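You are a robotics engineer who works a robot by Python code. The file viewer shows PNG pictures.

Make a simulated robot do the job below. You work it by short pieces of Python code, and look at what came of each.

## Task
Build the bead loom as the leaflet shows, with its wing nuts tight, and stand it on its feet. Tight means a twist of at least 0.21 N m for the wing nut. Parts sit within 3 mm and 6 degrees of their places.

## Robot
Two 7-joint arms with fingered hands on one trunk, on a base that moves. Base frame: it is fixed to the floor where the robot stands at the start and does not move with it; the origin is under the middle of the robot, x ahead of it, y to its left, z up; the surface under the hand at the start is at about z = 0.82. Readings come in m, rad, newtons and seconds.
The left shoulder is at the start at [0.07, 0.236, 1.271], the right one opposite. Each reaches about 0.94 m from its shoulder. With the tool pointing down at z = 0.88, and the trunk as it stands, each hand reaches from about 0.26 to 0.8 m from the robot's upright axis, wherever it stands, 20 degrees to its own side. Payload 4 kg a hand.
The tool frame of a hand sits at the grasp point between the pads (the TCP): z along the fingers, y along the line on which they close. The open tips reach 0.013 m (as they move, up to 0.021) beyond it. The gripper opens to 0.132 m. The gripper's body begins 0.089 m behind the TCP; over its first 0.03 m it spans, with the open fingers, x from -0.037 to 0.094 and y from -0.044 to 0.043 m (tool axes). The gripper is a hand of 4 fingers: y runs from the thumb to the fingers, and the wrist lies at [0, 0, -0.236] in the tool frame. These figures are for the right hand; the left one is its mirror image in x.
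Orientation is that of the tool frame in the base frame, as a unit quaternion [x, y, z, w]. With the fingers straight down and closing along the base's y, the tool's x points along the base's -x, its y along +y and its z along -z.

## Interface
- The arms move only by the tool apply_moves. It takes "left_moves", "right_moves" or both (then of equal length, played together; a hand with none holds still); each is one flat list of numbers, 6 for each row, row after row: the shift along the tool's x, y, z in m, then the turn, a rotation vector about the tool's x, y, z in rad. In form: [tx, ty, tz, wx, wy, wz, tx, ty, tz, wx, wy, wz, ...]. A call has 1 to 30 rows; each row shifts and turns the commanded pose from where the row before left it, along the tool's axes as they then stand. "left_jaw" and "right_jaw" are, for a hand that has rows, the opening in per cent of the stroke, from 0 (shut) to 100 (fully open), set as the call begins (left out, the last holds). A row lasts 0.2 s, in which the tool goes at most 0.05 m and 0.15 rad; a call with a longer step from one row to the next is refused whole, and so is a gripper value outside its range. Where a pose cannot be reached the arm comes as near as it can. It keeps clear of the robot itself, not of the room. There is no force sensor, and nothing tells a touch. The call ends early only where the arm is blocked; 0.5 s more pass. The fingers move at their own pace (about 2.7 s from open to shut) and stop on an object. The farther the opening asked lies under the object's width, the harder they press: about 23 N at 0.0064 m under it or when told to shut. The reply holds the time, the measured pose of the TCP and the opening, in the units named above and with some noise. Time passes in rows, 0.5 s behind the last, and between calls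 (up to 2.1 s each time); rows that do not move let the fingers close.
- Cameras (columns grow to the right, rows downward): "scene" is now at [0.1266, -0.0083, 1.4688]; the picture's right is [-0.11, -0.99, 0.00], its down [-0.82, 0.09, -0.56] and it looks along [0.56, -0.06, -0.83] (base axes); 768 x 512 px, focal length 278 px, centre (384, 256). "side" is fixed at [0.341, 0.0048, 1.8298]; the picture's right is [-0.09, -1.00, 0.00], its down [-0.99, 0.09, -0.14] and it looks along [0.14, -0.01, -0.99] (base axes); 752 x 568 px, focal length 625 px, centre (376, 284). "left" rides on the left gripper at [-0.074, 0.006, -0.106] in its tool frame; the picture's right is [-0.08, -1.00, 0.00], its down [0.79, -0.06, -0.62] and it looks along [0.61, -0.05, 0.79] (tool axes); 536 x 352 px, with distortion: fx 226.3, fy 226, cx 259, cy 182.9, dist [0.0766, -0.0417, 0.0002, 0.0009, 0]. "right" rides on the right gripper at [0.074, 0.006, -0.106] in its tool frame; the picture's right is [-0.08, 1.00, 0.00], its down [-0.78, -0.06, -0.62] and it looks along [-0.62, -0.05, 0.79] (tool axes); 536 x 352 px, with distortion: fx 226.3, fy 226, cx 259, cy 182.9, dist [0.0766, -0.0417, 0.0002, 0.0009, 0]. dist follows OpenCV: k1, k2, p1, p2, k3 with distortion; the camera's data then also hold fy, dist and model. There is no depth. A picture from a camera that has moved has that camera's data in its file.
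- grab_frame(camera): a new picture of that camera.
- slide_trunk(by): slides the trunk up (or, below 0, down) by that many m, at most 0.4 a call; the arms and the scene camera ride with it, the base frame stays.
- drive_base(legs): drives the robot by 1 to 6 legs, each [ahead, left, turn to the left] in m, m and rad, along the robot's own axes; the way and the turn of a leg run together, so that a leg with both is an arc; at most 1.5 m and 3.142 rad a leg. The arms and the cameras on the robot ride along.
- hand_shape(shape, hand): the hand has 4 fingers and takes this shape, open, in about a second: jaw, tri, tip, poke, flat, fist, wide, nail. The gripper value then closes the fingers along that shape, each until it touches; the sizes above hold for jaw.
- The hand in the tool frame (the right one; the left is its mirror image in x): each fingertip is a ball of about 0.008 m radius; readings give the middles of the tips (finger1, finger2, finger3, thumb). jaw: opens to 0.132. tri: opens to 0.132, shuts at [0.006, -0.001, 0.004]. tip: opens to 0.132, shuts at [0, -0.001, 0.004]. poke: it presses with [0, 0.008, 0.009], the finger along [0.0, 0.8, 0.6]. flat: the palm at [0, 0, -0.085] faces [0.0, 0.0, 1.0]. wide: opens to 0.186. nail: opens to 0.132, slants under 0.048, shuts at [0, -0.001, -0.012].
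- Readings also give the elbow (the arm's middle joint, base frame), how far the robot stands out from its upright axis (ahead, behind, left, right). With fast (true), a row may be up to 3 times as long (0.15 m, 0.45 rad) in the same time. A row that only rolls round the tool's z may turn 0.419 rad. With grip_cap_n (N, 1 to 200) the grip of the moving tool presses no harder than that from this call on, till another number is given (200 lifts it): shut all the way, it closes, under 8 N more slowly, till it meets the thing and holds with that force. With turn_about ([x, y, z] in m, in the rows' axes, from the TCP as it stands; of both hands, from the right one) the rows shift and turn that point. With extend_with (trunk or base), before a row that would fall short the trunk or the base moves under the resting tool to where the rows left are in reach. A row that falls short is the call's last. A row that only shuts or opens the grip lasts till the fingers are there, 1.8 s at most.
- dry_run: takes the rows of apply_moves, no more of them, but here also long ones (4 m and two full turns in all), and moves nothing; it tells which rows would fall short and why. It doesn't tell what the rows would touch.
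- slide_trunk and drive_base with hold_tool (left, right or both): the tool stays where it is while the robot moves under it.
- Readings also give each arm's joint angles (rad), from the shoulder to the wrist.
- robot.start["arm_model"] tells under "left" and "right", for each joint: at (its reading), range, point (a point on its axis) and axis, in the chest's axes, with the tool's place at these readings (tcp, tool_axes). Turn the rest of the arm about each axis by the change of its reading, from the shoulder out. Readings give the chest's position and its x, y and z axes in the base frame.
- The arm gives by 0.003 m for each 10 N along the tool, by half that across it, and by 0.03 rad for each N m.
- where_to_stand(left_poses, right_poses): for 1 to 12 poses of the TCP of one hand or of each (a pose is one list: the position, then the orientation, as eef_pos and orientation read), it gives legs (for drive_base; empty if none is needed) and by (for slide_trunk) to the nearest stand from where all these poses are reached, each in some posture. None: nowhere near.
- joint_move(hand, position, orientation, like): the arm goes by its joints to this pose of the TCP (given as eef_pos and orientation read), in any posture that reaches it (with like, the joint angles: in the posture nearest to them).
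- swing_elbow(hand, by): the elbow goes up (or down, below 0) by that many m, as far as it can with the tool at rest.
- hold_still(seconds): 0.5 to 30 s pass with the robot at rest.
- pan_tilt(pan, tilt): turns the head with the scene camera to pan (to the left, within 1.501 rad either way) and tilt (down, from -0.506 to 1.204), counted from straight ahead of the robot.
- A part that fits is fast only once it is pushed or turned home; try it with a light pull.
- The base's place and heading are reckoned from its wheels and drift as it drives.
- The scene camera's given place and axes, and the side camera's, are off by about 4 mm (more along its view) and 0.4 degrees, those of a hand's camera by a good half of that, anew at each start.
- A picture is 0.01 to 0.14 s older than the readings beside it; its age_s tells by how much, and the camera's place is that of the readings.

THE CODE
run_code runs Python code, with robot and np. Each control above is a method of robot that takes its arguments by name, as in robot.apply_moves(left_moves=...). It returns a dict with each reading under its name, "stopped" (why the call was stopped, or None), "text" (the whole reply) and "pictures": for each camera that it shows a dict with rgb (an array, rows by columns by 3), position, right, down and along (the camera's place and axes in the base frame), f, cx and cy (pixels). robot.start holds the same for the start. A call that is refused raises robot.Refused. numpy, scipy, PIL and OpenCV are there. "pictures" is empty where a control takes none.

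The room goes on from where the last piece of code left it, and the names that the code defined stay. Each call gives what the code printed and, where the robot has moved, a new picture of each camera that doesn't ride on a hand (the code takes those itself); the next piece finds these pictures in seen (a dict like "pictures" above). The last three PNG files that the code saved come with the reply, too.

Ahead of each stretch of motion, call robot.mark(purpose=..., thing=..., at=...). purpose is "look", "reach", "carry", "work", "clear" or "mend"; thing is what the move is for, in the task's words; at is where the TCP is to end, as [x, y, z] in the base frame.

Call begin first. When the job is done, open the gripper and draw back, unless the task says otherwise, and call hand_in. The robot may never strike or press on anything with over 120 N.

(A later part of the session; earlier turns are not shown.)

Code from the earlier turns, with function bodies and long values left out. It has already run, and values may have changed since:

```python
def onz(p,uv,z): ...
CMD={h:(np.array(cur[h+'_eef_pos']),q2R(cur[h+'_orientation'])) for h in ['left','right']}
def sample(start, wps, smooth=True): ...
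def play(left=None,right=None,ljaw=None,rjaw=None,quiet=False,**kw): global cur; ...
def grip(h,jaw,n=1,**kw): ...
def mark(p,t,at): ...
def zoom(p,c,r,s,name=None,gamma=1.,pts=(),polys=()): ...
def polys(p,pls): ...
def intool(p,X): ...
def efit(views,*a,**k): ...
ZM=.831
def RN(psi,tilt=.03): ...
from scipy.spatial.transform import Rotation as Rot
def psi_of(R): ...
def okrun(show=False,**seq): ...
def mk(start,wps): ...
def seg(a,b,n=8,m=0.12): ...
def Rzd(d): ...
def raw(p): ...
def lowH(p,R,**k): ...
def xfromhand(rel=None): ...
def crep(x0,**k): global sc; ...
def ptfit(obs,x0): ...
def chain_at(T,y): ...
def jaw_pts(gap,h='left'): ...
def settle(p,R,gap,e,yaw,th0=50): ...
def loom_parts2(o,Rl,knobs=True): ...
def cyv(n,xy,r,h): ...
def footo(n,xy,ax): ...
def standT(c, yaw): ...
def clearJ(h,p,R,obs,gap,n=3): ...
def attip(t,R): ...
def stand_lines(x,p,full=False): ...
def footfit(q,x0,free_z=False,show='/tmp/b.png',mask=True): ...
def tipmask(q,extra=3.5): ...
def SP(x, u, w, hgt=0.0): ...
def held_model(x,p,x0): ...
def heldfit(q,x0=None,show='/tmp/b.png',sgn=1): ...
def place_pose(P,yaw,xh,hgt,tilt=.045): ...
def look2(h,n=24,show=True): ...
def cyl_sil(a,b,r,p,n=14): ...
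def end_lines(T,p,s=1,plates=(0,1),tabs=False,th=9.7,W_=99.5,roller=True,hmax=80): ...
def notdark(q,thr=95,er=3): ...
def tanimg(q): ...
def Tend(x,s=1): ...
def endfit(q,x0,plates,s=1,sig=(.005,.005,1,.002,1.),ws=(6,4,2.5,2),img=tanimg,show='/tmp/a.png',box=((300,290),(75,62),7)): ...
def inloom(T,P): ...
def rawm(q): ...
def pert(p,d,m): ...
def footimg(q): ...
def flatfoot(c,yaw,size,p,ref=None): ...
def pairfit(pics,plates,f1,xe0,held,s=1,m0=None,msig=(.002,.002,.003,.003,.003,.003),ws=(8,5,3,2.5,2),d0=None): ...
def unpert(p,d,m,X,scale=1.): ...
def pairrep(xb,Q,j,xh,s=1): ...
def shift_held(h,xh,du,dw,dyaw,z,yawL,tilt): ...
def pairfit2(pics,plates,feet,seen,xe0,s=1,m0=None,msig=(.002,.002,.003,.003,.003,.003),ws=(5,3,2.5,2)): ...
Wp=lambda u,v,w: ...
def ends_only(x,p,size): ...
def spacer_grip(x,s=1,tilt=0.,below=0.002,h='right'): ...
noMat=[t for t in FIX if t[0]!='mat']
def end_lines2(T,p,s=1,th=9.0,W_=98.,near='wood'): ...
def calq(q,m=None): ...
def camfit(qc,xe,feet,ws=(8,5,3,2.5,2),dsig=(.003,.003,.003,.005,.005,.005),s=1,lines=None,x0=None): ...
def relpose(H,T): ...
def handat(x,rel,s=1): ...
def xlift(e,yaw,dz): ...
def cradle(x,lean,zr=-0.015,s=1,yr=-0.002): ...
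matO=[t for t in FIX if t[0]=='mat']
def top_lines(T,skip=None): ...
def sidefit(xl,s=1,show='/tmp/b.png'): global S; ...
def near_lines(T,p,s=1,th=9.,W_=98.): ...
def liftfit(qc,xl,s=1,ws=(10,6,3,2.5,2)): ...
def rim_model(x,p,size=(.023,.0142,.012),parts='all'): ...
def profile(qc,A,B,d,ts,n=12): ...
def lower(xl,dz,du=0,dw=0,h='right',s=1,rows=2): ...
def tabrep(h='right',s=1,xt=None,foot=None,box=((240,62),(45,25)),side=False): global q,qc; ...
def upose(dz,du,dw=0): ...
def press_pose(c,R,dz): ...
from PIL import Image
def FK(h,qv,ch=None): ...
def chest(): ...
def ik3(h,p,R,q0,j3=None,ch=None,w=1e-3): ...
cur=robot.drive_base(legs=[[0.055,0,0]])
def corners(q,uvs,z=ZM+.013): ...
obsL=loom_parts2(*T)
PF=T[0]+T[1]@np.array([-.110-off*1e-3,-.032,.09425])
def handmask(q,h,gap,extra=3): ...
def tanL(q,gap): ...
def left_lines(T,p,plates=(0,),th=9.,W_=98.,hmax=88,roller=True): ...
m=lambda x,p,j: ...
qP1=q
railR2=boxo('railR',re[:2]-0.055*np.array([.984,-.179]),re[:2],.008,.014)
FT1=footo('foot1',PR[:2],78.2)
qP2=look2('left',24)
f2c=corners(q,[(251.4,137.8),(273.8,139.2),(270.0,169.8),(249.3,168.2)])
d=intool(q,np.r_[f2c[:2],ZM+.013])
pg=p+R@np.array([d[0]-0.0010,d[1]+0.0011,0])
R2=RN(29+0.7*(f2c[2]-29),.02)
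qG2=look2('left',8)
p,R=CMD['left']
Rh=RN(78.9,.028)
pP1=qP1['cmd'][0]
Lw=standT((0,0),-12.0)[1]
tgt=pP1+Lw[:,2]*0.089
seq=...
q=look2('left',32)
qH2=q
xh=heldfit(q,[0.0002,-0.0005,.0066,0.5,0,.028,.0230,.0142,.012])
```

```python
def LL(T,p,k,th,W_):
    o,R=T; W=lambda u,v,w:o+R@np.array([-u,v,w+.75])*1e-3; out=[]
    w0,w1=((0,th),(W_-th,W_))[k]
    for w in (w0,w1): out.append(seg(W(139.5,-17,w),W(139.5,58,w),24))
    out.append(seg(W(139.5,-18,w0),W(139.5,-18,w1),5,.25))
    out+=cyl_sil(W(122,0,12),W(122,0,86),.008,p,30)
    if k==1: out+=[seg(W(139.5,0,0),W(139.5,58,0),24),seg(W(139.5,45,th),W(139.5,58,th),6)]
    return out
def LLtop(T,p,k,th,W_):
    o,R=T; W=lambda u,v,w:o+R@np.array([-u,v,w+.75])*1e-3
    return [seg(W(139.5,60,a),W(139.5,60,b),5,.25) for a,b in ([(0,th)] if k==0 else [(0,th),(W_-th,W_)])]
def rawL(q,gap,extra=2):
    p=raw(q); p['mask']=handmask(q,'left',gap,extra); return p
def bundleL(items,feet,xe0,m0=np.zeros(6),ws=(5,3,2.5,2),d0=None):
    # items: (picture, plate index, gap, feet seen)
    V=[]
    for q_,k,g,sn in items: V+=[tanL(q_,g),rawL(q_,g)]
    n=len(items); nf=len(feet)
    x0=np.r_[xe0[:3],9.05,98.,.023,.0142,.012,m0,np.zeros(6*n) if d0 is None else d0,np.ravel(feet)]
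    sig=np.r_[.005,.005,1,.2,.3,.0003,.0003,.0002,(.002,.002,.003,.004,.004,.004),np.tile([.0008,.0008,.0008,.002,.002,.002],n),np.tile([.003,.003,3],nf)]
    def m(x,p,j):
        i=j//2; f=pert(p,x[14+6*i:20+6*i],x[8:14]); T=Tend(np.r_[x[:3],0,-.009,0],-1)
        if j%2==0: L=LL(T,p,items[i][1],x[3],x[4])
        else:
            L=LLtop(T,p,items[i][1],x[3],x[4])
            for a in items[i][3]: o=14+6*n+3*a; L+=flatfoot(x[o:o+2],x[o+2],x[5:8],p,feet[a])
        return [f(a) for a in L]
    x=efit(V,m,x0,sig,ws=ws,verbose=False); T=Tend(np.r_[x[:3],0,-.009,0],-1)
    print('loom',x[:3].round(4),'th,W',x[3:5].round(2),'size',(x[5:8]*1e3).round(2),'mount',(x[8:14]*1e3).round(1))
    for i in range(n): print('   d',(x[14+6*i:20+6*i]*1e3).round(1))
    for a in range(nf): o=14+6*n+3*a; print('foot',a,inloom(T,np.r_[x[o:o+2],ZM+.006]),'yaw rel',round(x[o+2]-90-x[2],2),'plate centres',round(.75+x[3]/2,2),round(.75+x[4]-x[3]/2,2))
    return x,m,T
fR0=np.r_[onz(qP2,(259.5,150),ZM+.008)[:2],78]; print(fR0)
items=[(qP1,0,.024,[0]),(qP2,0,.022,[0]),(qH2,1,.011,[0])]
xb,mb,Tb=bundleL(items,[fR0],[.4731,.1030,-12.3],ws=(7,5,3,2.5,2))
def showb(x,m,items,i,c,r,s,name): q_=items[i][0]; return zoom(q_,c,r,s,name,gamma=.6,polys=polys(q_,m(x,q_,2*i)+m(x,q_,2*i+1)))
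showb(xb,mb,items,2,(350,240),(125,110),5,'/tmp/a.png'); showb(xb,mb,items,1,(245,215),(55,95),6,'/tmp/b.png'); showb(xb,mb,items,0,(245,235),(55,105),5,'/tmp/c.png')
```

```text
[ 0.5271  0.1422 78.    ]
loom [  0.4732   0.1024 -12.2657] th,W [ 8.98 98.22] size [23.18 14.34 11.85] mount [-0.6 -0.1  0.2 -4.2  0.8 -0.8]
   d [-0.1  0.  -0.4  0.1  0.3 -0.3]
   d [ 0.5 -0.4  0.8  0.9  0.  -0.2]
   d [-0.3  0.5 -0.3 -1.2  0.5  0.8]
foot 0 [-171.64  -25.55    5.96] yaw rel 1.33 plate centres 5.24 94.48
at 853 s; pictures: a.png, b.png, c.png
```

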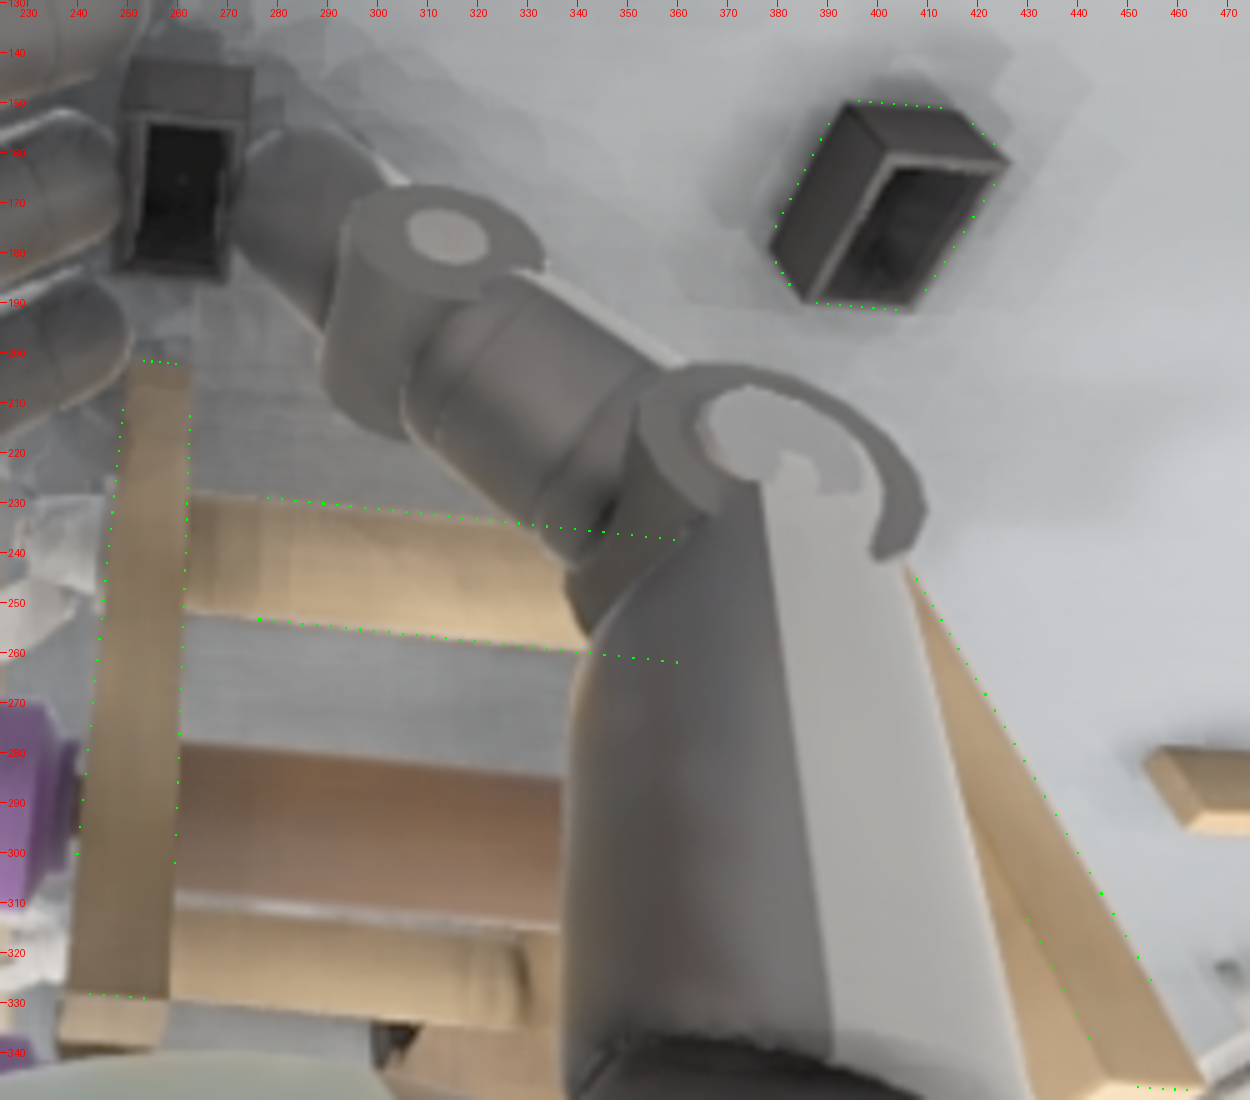

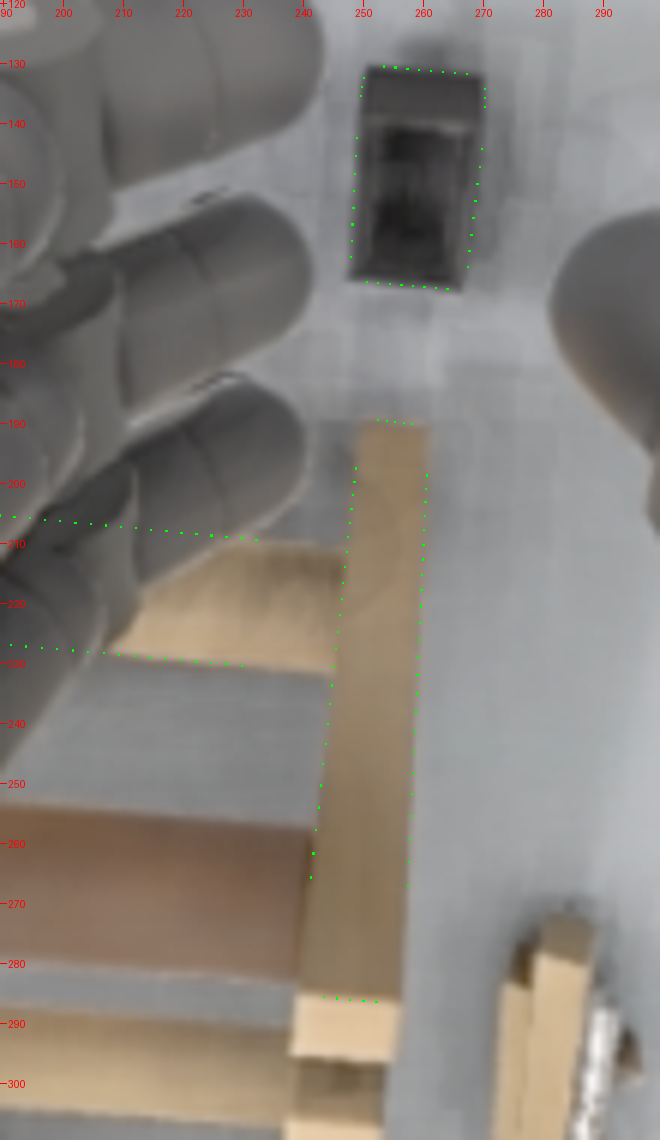

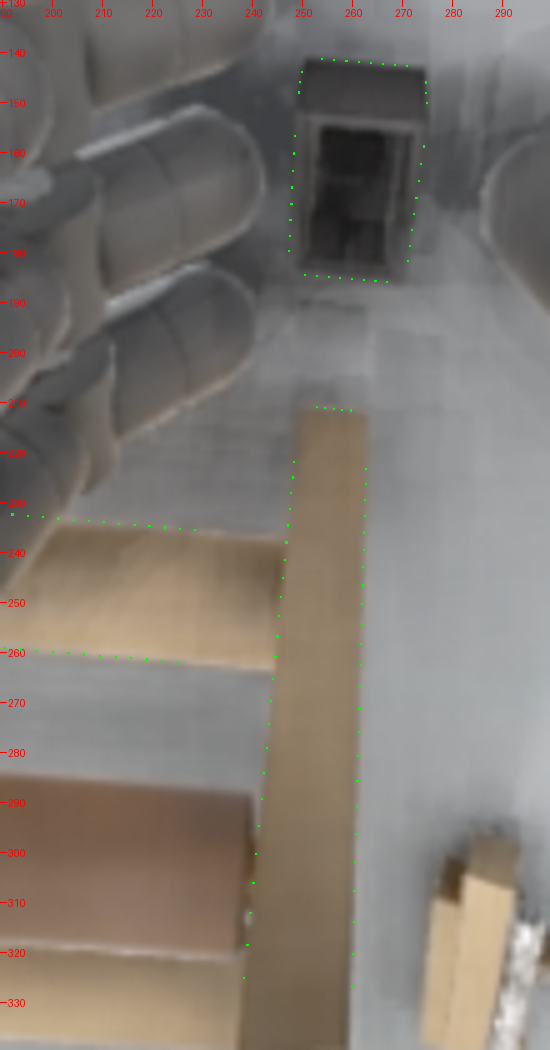

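```python
def heldin(xb,T,i,Q,xh,Lref=None):
    d=xb[14+6*i:20+6*i]; m=xb[8:14]; t,R=Q['tool']; Rf=R@Rot.from_euler('zyx',[np.radians(xh[3]),xh[4],xh[5]]).as_matrix()
    c=unpert(Q,d,m,t+R@xh[:3]); a=unpert(Q,d,m,t+R@xh[:3]+Rf[:,0]*.01)-c; b=unpert(Q,d,m,t+R@xh[:3]+Rf[:,1]*.01)-c
    f=inloom(T,c); print('held in loom',f,'yaw rel',round(np.degrees(np.arctan2(a[1],a[0]))%180-90-xb[2],2),'roll',round(b[2]/.01,3),'pitch',round(a[2]/.01,3)); return f
f=heldin(xb,Tb,2,qH2,xh)
# check of the roll from the pocket's inner lines
g=qH2['rgb'].astype(float).mean(2)
for v in (144,147,150,157,162,168,174,179,183): print(v,' '.join('%3d'%a for a in g[v,244:279]))
```

```text
held in loom [-173.9   -13.98   95.14] yaw rel 0.93 roll -0.025 pitch 0.002
144  41  35  34  34  34  35  28  23  24  24  25  28  28  28  29  29  29  29  30  30  29  30  31  31  30  31  33  33  33  33  32  36  55  57  58
147  36  36  36  35  34  28  22  24  24  24  28  30  30  30  30  31  31  31  32  32  33  33  32  32  32  33  36  36  36  34  32  42  59  60  62
150  34  34  34  34  29  22  22  24  24  24  26  29  30  31  31  31  32  32  33  33  33  33  33  32  33  35  36  37  37  35  31  41  47  45  46
157  32  36  45  44  30  22  18  25  29  34  17   5   5   5   5   5   6   6   5   5   5   5   5   5   5  11  18  22  36  36  33  40  44  51  63
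162  35  35  33  29  21  16  18  25  28  30  10   5   5   6   5   6   6   5   6   6   5   5   5   5   6   9  14  25  34  29  39  42  41  40  41
168  43  41  38  34  29  22  16  24  33  21   5   4   4   5   5   5   6   6   5   5   6   5   5   5   9  18  13  15  21  26  31  33  35  36  37
174  43  43  45  41  30  21  22  24  25   8   5   6   6   6   5   6   6   5   6   5   6   6   5   9  23  22  20  24  27  30  31  32  33  34  36
179  39  38  36  27  20  19  24  24  10   8   9   7   7   8   8   8   9   9   9   9   9   9   9  10  16  18  27  38  40  31  28  28  28  29  30
183  49  42  40  26  21  17  15  15  17  18  17  16  16  15  15  15  15  16  16  16  15  14  14  14  16  26  36  57  69  68  63  50  42  39  36
at 853 s; pictures: none, as the robot has not moved
```

```python
pn,Rn=shift_held('left',xh,2.7,0.0,-0.3,0.8454,xb[2],0.045)
seq=[(pn+[0,0,.005],Rn),(pn+[0,0,.0015],Rn),(pn,Rn)]
assert okrun(left=seq)
play(left=seq); print(cur['left_fingertips'])
q=look2('left',32); qH3=q; xh0=xh.copy(); xh=heldfit(q,xh0)
items=[(qP1,0,.024,[0]),(qP2,0,.022,[0]),(qH2,1,.011,[0]),(qH3,1,.011,[0])]
xb,mb,Tb=bundleL(items,[fR0],[.4731,.1030,-12.3],ws=(7,5,3,2.5,2))
heldin(xb,Tb,3,qH3,xh); heldin(xb,Tb,3,qH3,xh0)
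showb(xb,mb,items,3,(350,240),(125,110),5,'/tmp/a.png')
```

```text
left t=854.5 pos [0.4396 0.1588 0.8453] err mm [ 0.4  0.4 -0.1] rot mrad [-3.2 -0.6 -3.5] open 0.0133 q [1.58, 0.628, -1.993, 2.122, -1.216, -0.169, -0.318]
[[-0.0232, 0.0138, 0.0039], [-0.0007, 0.0139, 0.0047], [0.0229, 0.0132, 0.0037], [0.0004, -0.0141, 0.0028]]
  psi 78.29 tcp [0.4399 0.1599 0.845 ] pos err [ 0.65  1.48 -0.4 ] rot err [-3.2 -0.8 -5.3] tips [ -0.7  13.9   4.7   0.4 -14.1   2.8]
held: xyz [-0.31 -0.31  6.66] yaw -0.11 pitch,roll [-0.006  0.094] size [22.72 14.48 11.91]
loom [  0.4733   0.1022 -12.3096] th,W [ 9.   98.43] size [23.17 14.4  11.93] mount [-0.5 -0.   0.  -4.   2.2 -0.2]
   d [ 0.2  0.1 -0.6  0.2 -0.  -1. ]
   d [ 0.8 -0.3  0.6  0.9 -0.1 -0.4]
   d [-0.1  0.8 -0.5 -0.9 -0.5  0.4]
   d [-0.9 -0.3  0.5 -0.6  2.   1.1]
foot 0 [-171.72  -25.55    5.95] yaw rel 1.16 plate centres 5.25 94.68
held in loom [-171.46  -23.57   95.92] yaw rel 0.81 roll -0.044 pitch 0.0
held in loom [-171.31  -23.52   95.94] yaw rel 0.4 roll -0.014 pitch 0.004
at 854 s; pictures: scene, side, b.png, a.png
```

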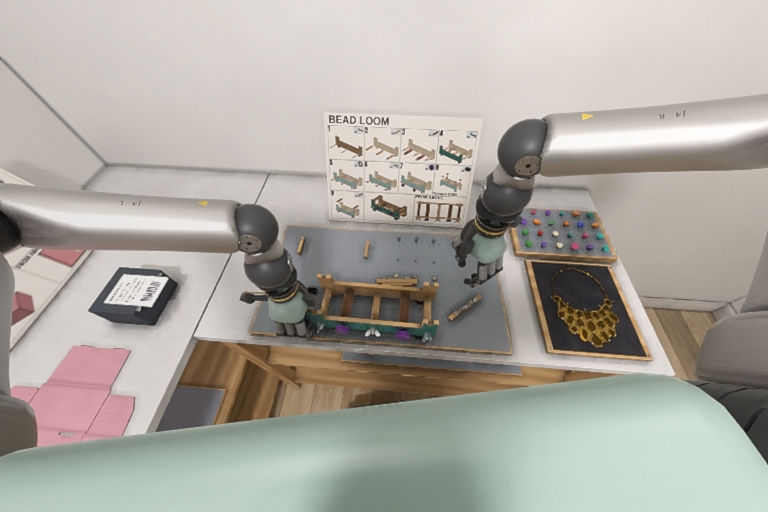

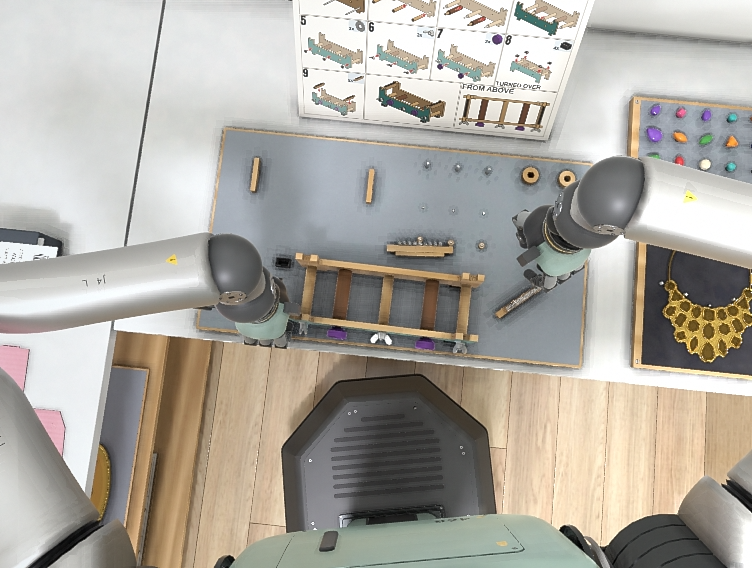

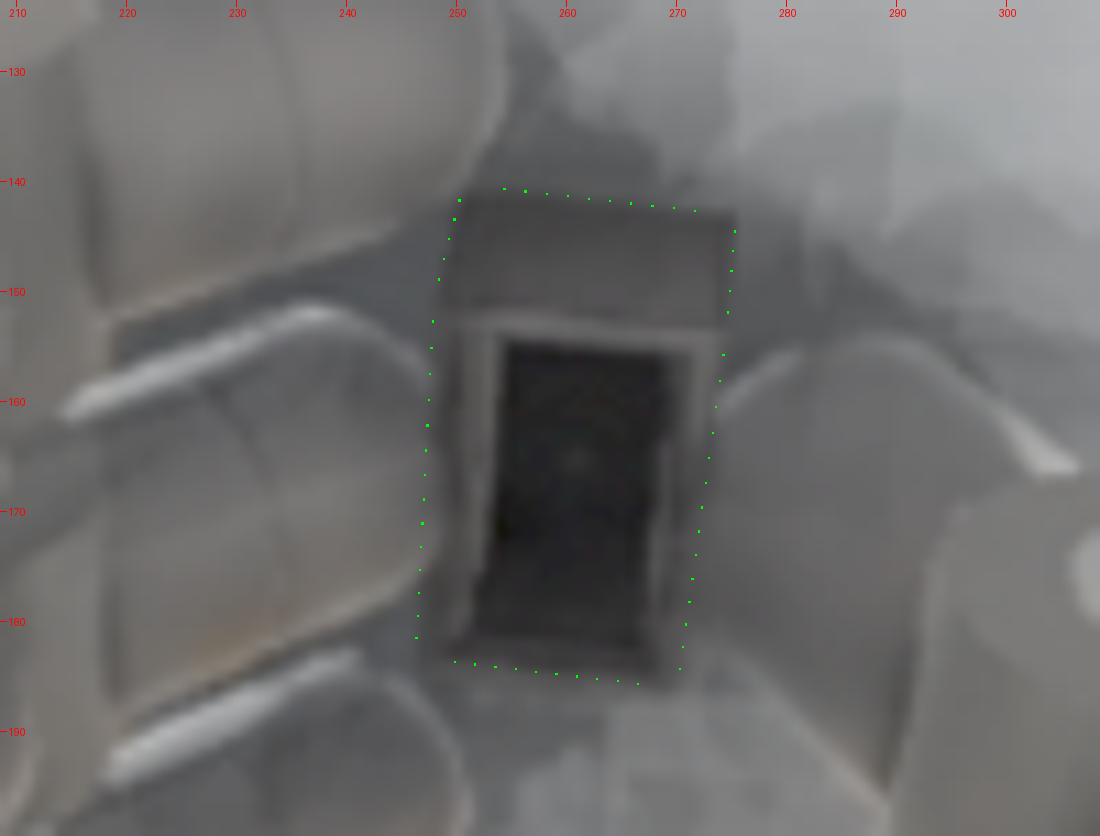

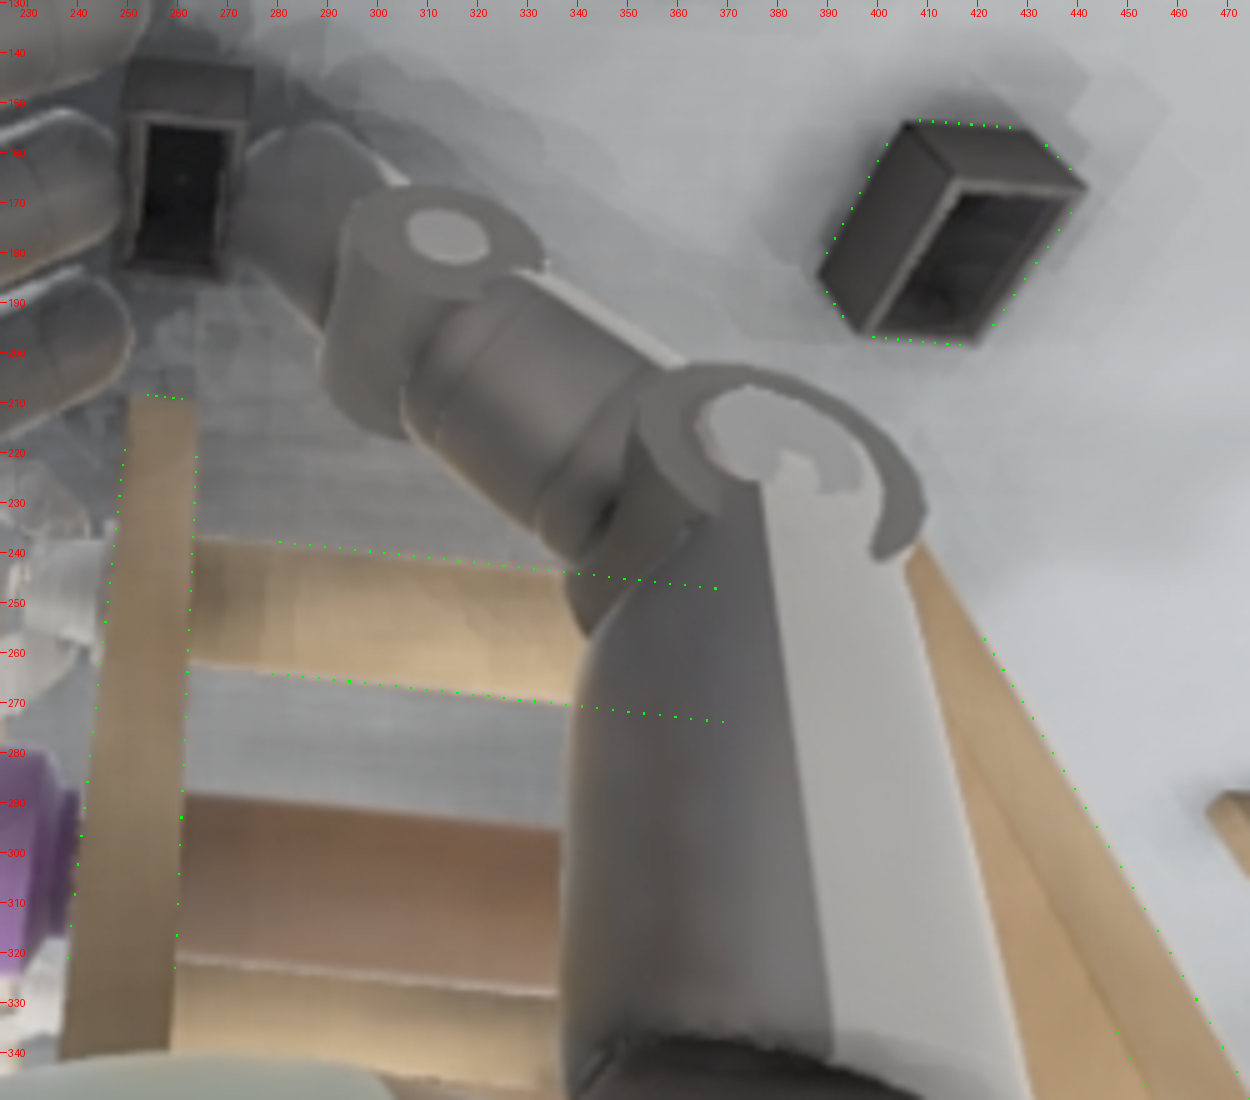

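```python
p,R=CMD['left']; Lw=standT((0,0),xb[2])[1]
pn=p+Lw[:,2]*-0.0007
play(left=[(pn,R),(pn-[0,0,0.0009],R)]); print(cur['left_fingertips'])
q=look2('left',32); qH4=q; xh=heldfit(q,xh0)
items=[(qP1,0,.024,[0]),(qP2,0,.022,[0]),(qH2,1,.011,[0]),(qH3,1,.011,[0]),(qH4,1,.011,[0])]
xb,mb,Tb=bundleL(items,[fR0],[.4731,.1030,-12.3],ws=(7,5,3,2.5,2))
heldin(xb,Tb,3,qH3,xh0); heldin(xb,Tb,4,qH4,xh); heldin(xb,Tb,4,qH4,xh0)
```

```text
left t=855.0 pos [0.44   0.1586 0.8455] err mm [0.1 0.4 1. ] rot mrad [-3.2 -0.6 -3.5] open 0.0133 q [1.578, 0.628, -1.995, 2.121, -1.216, -0.171, -0.319]
[[-0.0232, 0.0138, 0.0039], [-0.0007, 0.0139, 0.0047], [0.0229, 0.0132, 0.0037], [0.0004, -0.0141, 0.0028]]
  psi 78.33 tcp [0.4403 0.1604 0.8452] pos err [0.38 2.13 0.71] rot err [-3.1  0.4 -4.6] tips [ -0.7  13.9   4.7   0.4 -14.1   2.8]
held: xyz [-0.34 -0.32  6.65] yaw -0.05 pitch,roll [-0.004  0.09 ] size [22.72 14.5  11.92]
loom [  0.4734   0.1023 -12.2947] th,W [ 9.01 98.53] size [23.2  14.41 11.96] mount [-0.5  0.   0.1 -4.1  2.5  0.5]
   d [ 0.5  0.2 -0.6  0.2 -0.1 -1.3]
   d [ 1.1 -0.1  0.6  0.8 -0.4 -0.7]
   d [ 0.1  1.1 -0.4 -0.9 -1.   0.7]
   d [-0.6 -0.1  0.7 -0.3  1.5  1.5]
   d [-0.9 -0.8 -0.2 -0.1  1.1 -0.2]
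foot 0 [-171.75  -25.55    5.91] yaw rel 0.97 plate centres 5.26 94.78
held in loom [-171.47  -23.42   96.  ] yaw rel 0.37 roll -0.015 pitch 0.004
held in loom [-171.49  -24.09   95.79] yaw rel 0.65 roll -0.041 pitch 0.002
held in loom [-171.3   -24.05   95.83] yaw rel 0.31 roll -0.014 pitch 0.004
at 855 s; pictures: scene, side, b.png
```

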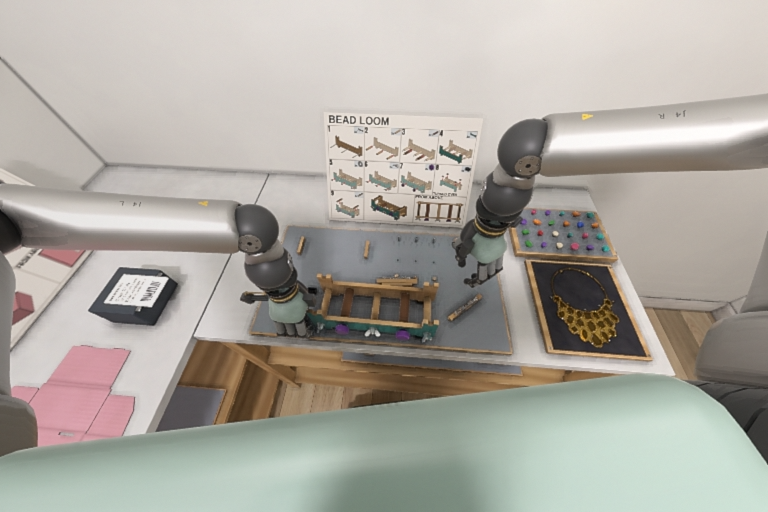

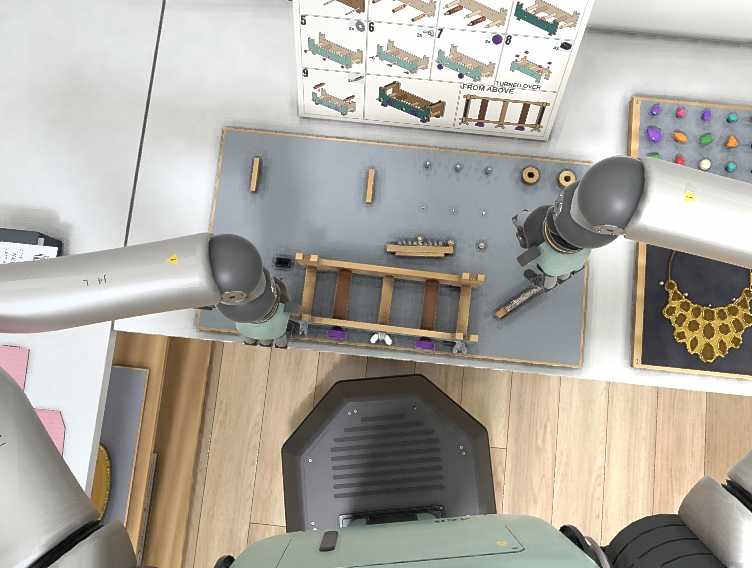

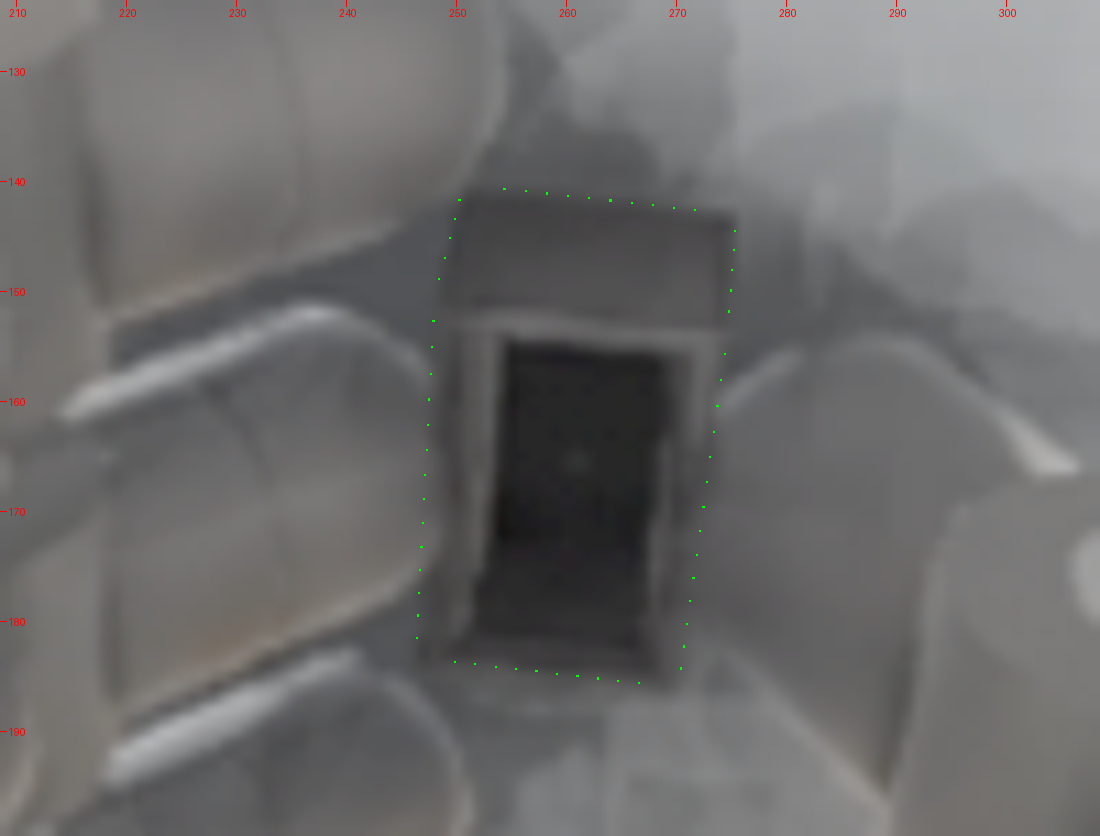

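```python
p,R=CMD['left']; pn=p+Lw[:,2]*-0.00025-[0,0,0.0004]
play(left=[(pn,R)]); print(cur['left_fingertips'])
mark('clear','foot',p+[0,0,0.03])
grip('left',0.022,1); print(cur['left_fingertips'])
q=look2('left',32); qP3=q
fF0=np.r_[(Tb[0]+Tb[1]@np.array([-.171,-.026,.0955]))[:2],78.3]
items=[(qP1,0,.024,[0]),(qP2,0,.022,[0]),(qH2,1,.011,[0]),(qH4,1,.011,[0]),(qP3,1,.024,[0,1])]
xb,mb,Tb=bundleL(items,[fR0,fF0],[.4731,.1030,-12.3],ws=(7,5,3,2.5,2))
showb(xb,mb,items,4,(259,165),(50,38),11,'/tmp/b.png')
```

```text
left t=855.5 pos [0.441  0.1588 0.8447] err mm [0.9 0.6 0.6] rot mrad [-3.2 -0.6 -3.5] open 0.0133 q [1.576, 0.63, -1.995, 2.121, -1.215, -0.173, -0.321]
[[-0.0232, 0.0138, 0.0039], [-0.0007, 0.0139, 0.0047], [0.0229, 0.0132, 0.0037], [0.0004, -0.0141, 0.0028]]
left t=857.0 pos [0.4409 0.1592 0.8447] err mm [0.8 1.  0.6] rot mrad [-3.2 -0.6 -3.5] open 0.0236 q [1.576, 0.63, -1.995, 2.121, -1.215, -0.173, -0.321]
[[-0.0232, 0.0176, 0.0038], [0.0001, 0.0184, 0.0053], [0.0235, 0.0173, 0.0043], [-0.0005, -0.0199, 0.0026]]
  psi 78.37 tcp [0.4389 0.1596 0.8447] pos err [-1.28  1.44  0.55] rot err [-2.4  0.  -4. ] tips [  0.1  18.4   5.3  -0.5 -19.9   2.6]
loom [  0.4734   0.102  -12.1253] th,W [ 9.01 98.47] size [23.25 14.32 12.04] mount [-0.5 -0.1  0.3 -4.3  2.7 -0.1]
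   d [ 0.2  0.  -0.4  0.3 -0.  -1.3]
   d [ 0.7 -0.4  0.7  0.9 -0.4 -0.7]
   d [-0.2  0.8 -0.2 -1.  -1.   1.6]
   d [-1.2 -1.   0.  -0.5  1.1  0.2]
   d [ 0.2  0.5  0.1 -0.2  1.4  0.4]
foot 0 [-171.65  -25.55    5.83] yaw rel 0.89 plate centres 5.26 94.72
foot 1 [-171.6   -25.55   95.59] yaw rel 2.21 plate centres 5.26 94.72
at 857 s; pictures: scene, side, b.png
```

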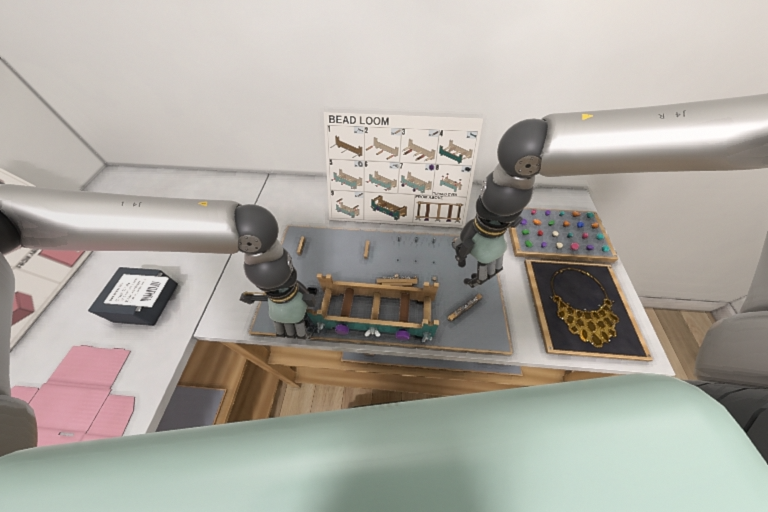

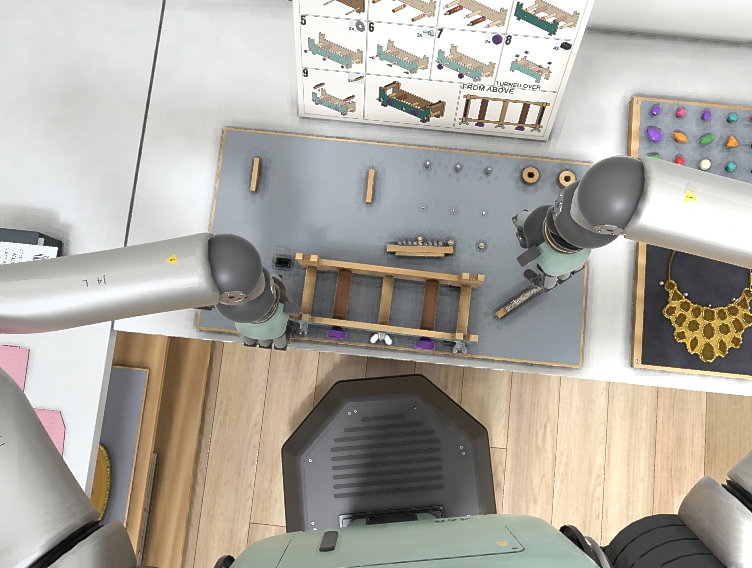

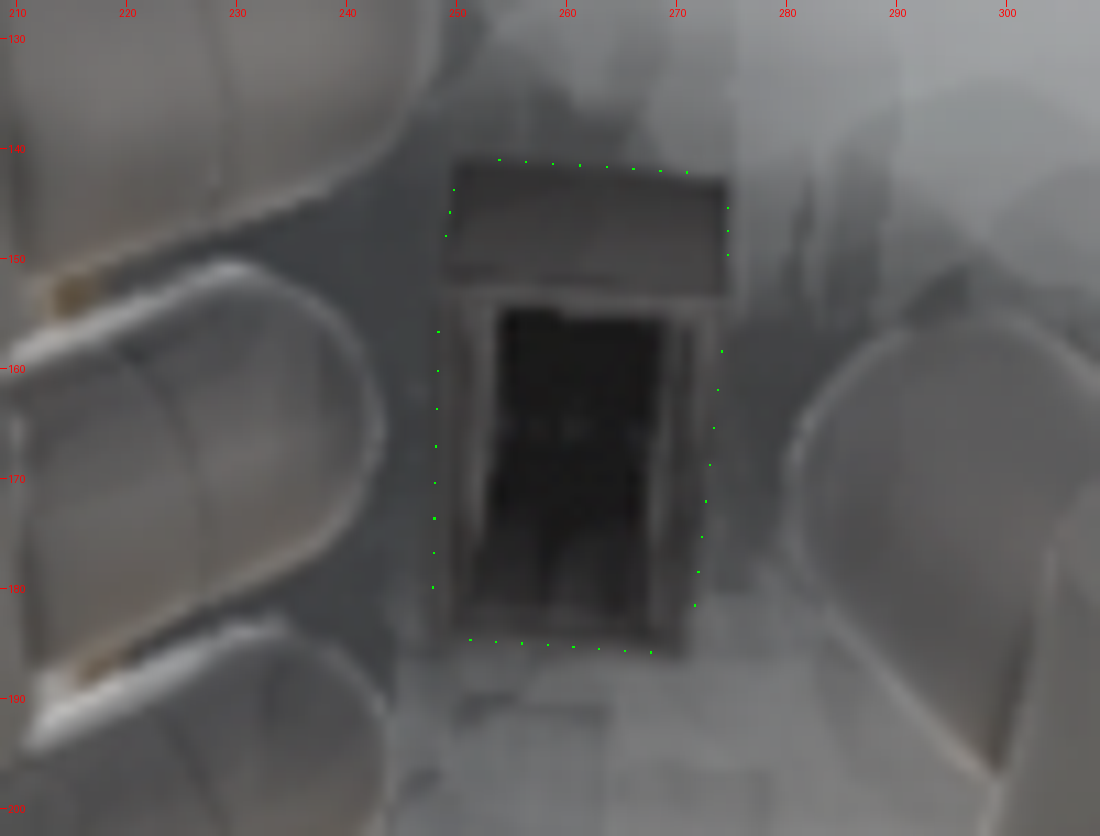

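```python
p,R=CMD['left']
eL=np.r_[xb[:3],0.001,-0.009,0]; obsL=loom_parts2(*Tend(eL,-1))
FT1=footo('foot1',xb[-6:-4],78.5); FT2=footo('foot2',xb[-3:-1],78.5)
seq=mk(CMD['left'],[(p+[0,0.001,.012],None,.006),(p+[0.004,0.012,.04],None,.014)])
print([clearJ('left',p_,R_,obsL+noMat+[FT1,FT2],0.022,1)[0][:2] for p_,R_ in seq]); assert okrun(left=seq)
play(left=seq)
q=look2('left',32); qP4=q
items=[(qP1,0,.024,[0]),(qP2,0,.022,[0]),(qH2,1,.011,[0]),(qH4,1,.011,[0]),(qP3,1,.024,[0]),(qP4,1,.022,[0,1])]
xb,mb,Tb=bundleL(items,[fR0,fF0],[.4731,.1030,-12.3],ws=(7,5,3,2.5,2))
showb(xb,mb,items,5,(259,145),(50,38),11,'/tmp/b.png'); showb(xb,mb,items,5,(330,215),(110,110),5,'/tmp/a.png')
```

```text
[(0.0, 'nut0'), (-0.0, 'nut0'), (0.9, 'nut0'), (4.8, 'nut0'), (9.7, 'nut0'), (13.5, 'teal'), (14.1, 'teal')]
left t=858.9 pos [0.4446 0.1716 0.884 ] err mm [ 0.5  1.4 -0.1] rot mrad [-3.2 -0.6 -3.5] open 0.0224 q [1.656, 0.684, -1.95, 2.18, -1.276, -0.089, -0.311]
  psi 78.47 tcp [0.4436 0.1726 0.8844] pos err [-0.54  2.41  0.28] rot err [-1.6 -1.1 -2.2] tips [  0.1  18.4   5.3   0.3 -21.6   3.1]
loom [  0.4733   0.1021 -12.1232] th,W [ 9.02 98.48] size [23.23 14.39 11.93] mount [-0.5 -0.2  0.3 -4.4  3.6  0.4]
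   d [ 0.1  0.2 -0.5  0.2 -0.  -0.9]
   d [ 0.7 -0.1  0.7  1.1 -0.2 -0.5]
   d [-0.3  1.  -0.3 -0.7 -0.7  1.5]
   d [-1.3 -0.9 -0.1 -0.3  1.2  0.5]
   d [ 0.1  0.7 -0.  -0.2  1.3  1.1]
   d [ 0.3 -0.7  0.3 -0.4 -0.3 -2.1]
foot 0 [-171.64  -25.55    5.85] yaw rel 0.87 plate centres 5.26 94.72
foot 1 [-171.64  -25.55   95.44] yaw rel 1.9 plate centres 5.26 94.72
at 859 s; pictures: scene, side, b.png, a.png
```

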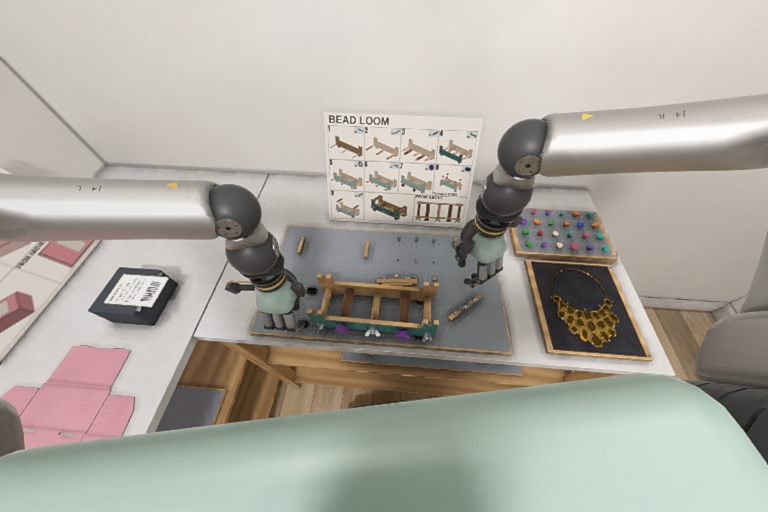

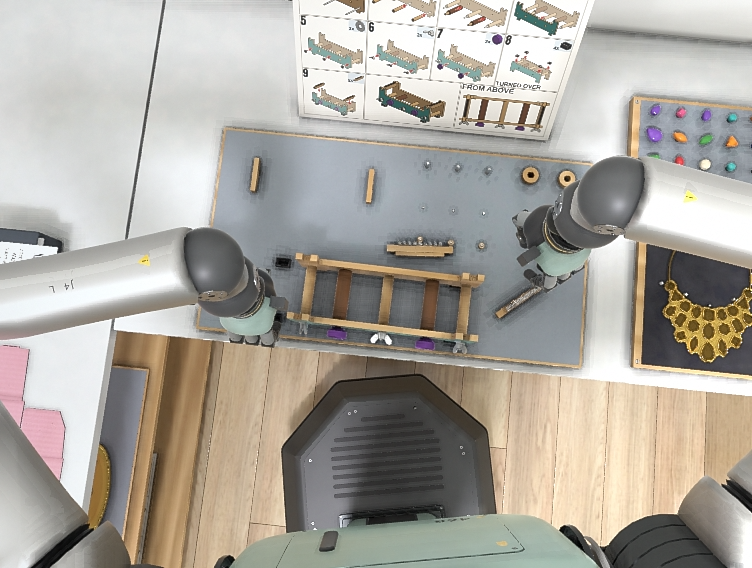

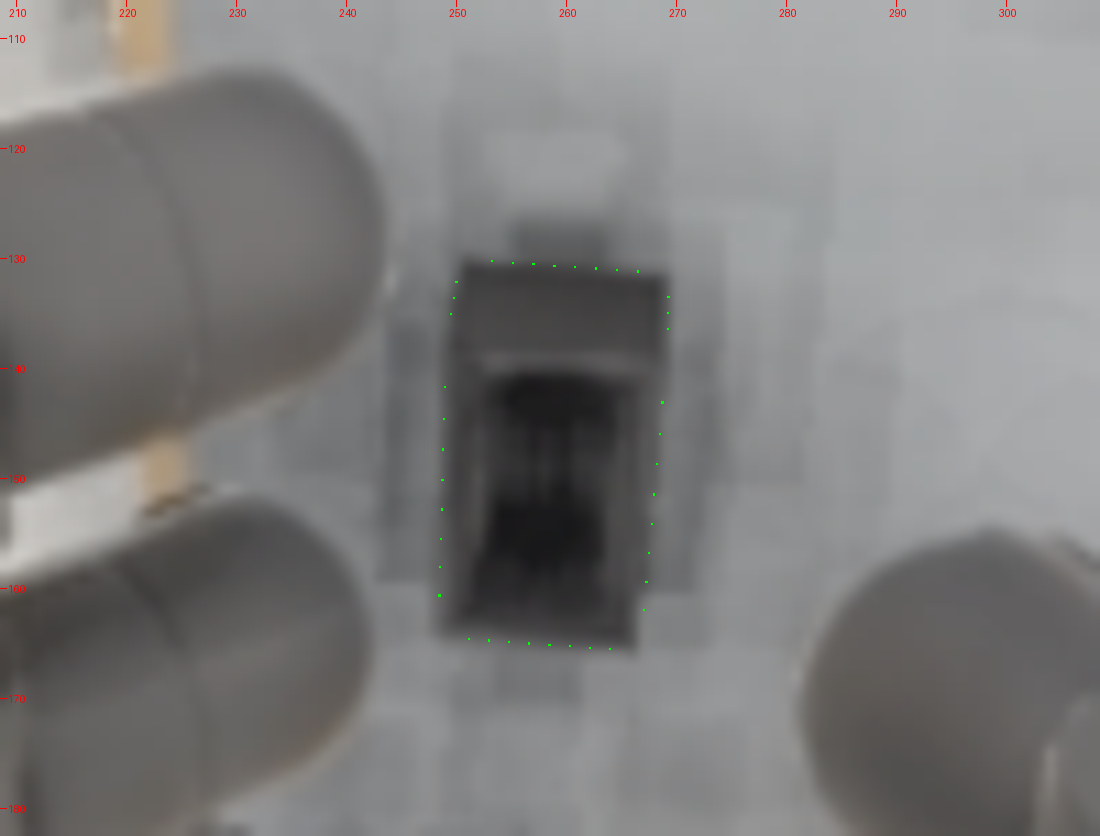

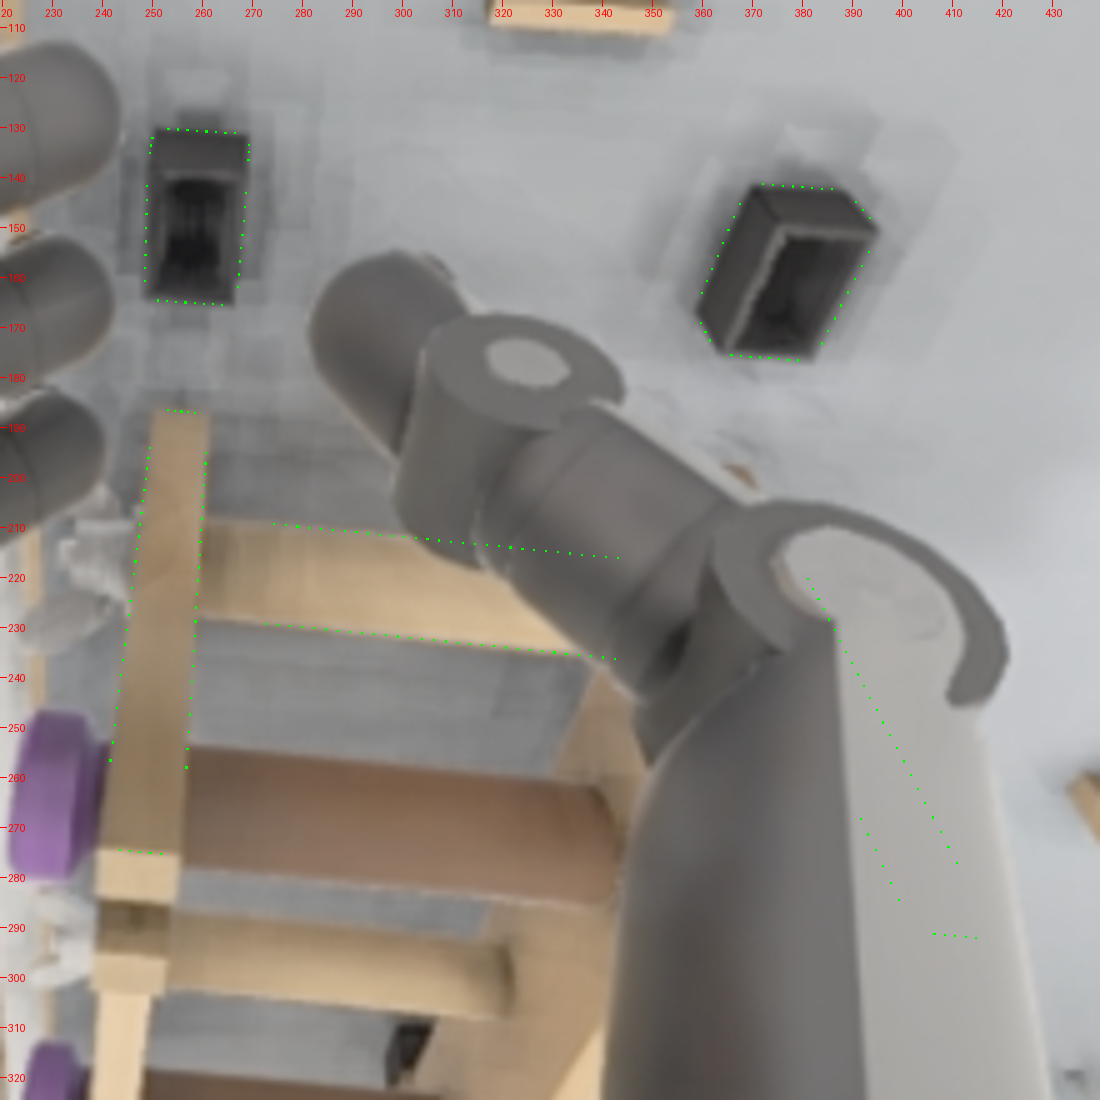

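```python
mLc=xb[8:14].copy(); fR=xb[-6:-3].copy(); fF=xb[-3:].copy(); fF[2]=79.0; print(fR,fF)
eL=np.r_[xb[:3],0.0,-0.009,0]; obsL=loom_parts2(*Tend(eL,-1)); ALL=obsL+noMat+[FT1,FT2]
pc,Rc=cradle(eL,11,-0.011,-1); print(pc,psi_of(Rc)); 
pa=pc-Rc[:,2]*0.036
p,R=CMD['left']
seq=mk(CMD['left'],[(np.array([0.468,0.168,0.905]),RN(45,-0.03),.03),(np.array([0.482,0.145,0.905]),RN(0,-0.15),.03),(pa,Rc,.015)])
print(len(seq),[clearJ('left',p_,R_,ALL,0.022,1)[0][:2] for p_,R_ in seq])
seq2=sample(seq[-1],[(pc,None,.009)],False)
print([clearJ('left',p_,R_,ALL+matO,0.022,1)[0] for p_,R_ in seq2]); print(okrun(left=seq+seq2))
```

```text
[ 0.5266  0.1412 78.7498] [ 0.439  0.16  79.   ]
[0.4725 0.102  0.8518] -12.123190035489046
15 [(15.6, 'teal'), (17.8, 'teal'), (20.6, 'teal'), (23.9, 'teal post'), (23.6, 'wood post'), (21.8, 'wood post'), (20.7, 'wood post'), (20.8, 'wood post'), (21.6, 'wood post'), (22.6, 'wood post'), (23.7, 'wood post'), (20.9, 'spacer0'), (13.8, 'spacer0'), (10.2, 'teal'), (9.5, 'teal')]
[(6.0, 'spacer0', 'th.0'), (2.5, 'spacer0', 'th.0'), (3.0, 'spacer0', 'th.0'), (4.1, 'roller', 'th.1')]
True
at 859 s; pictures: scene, side
```

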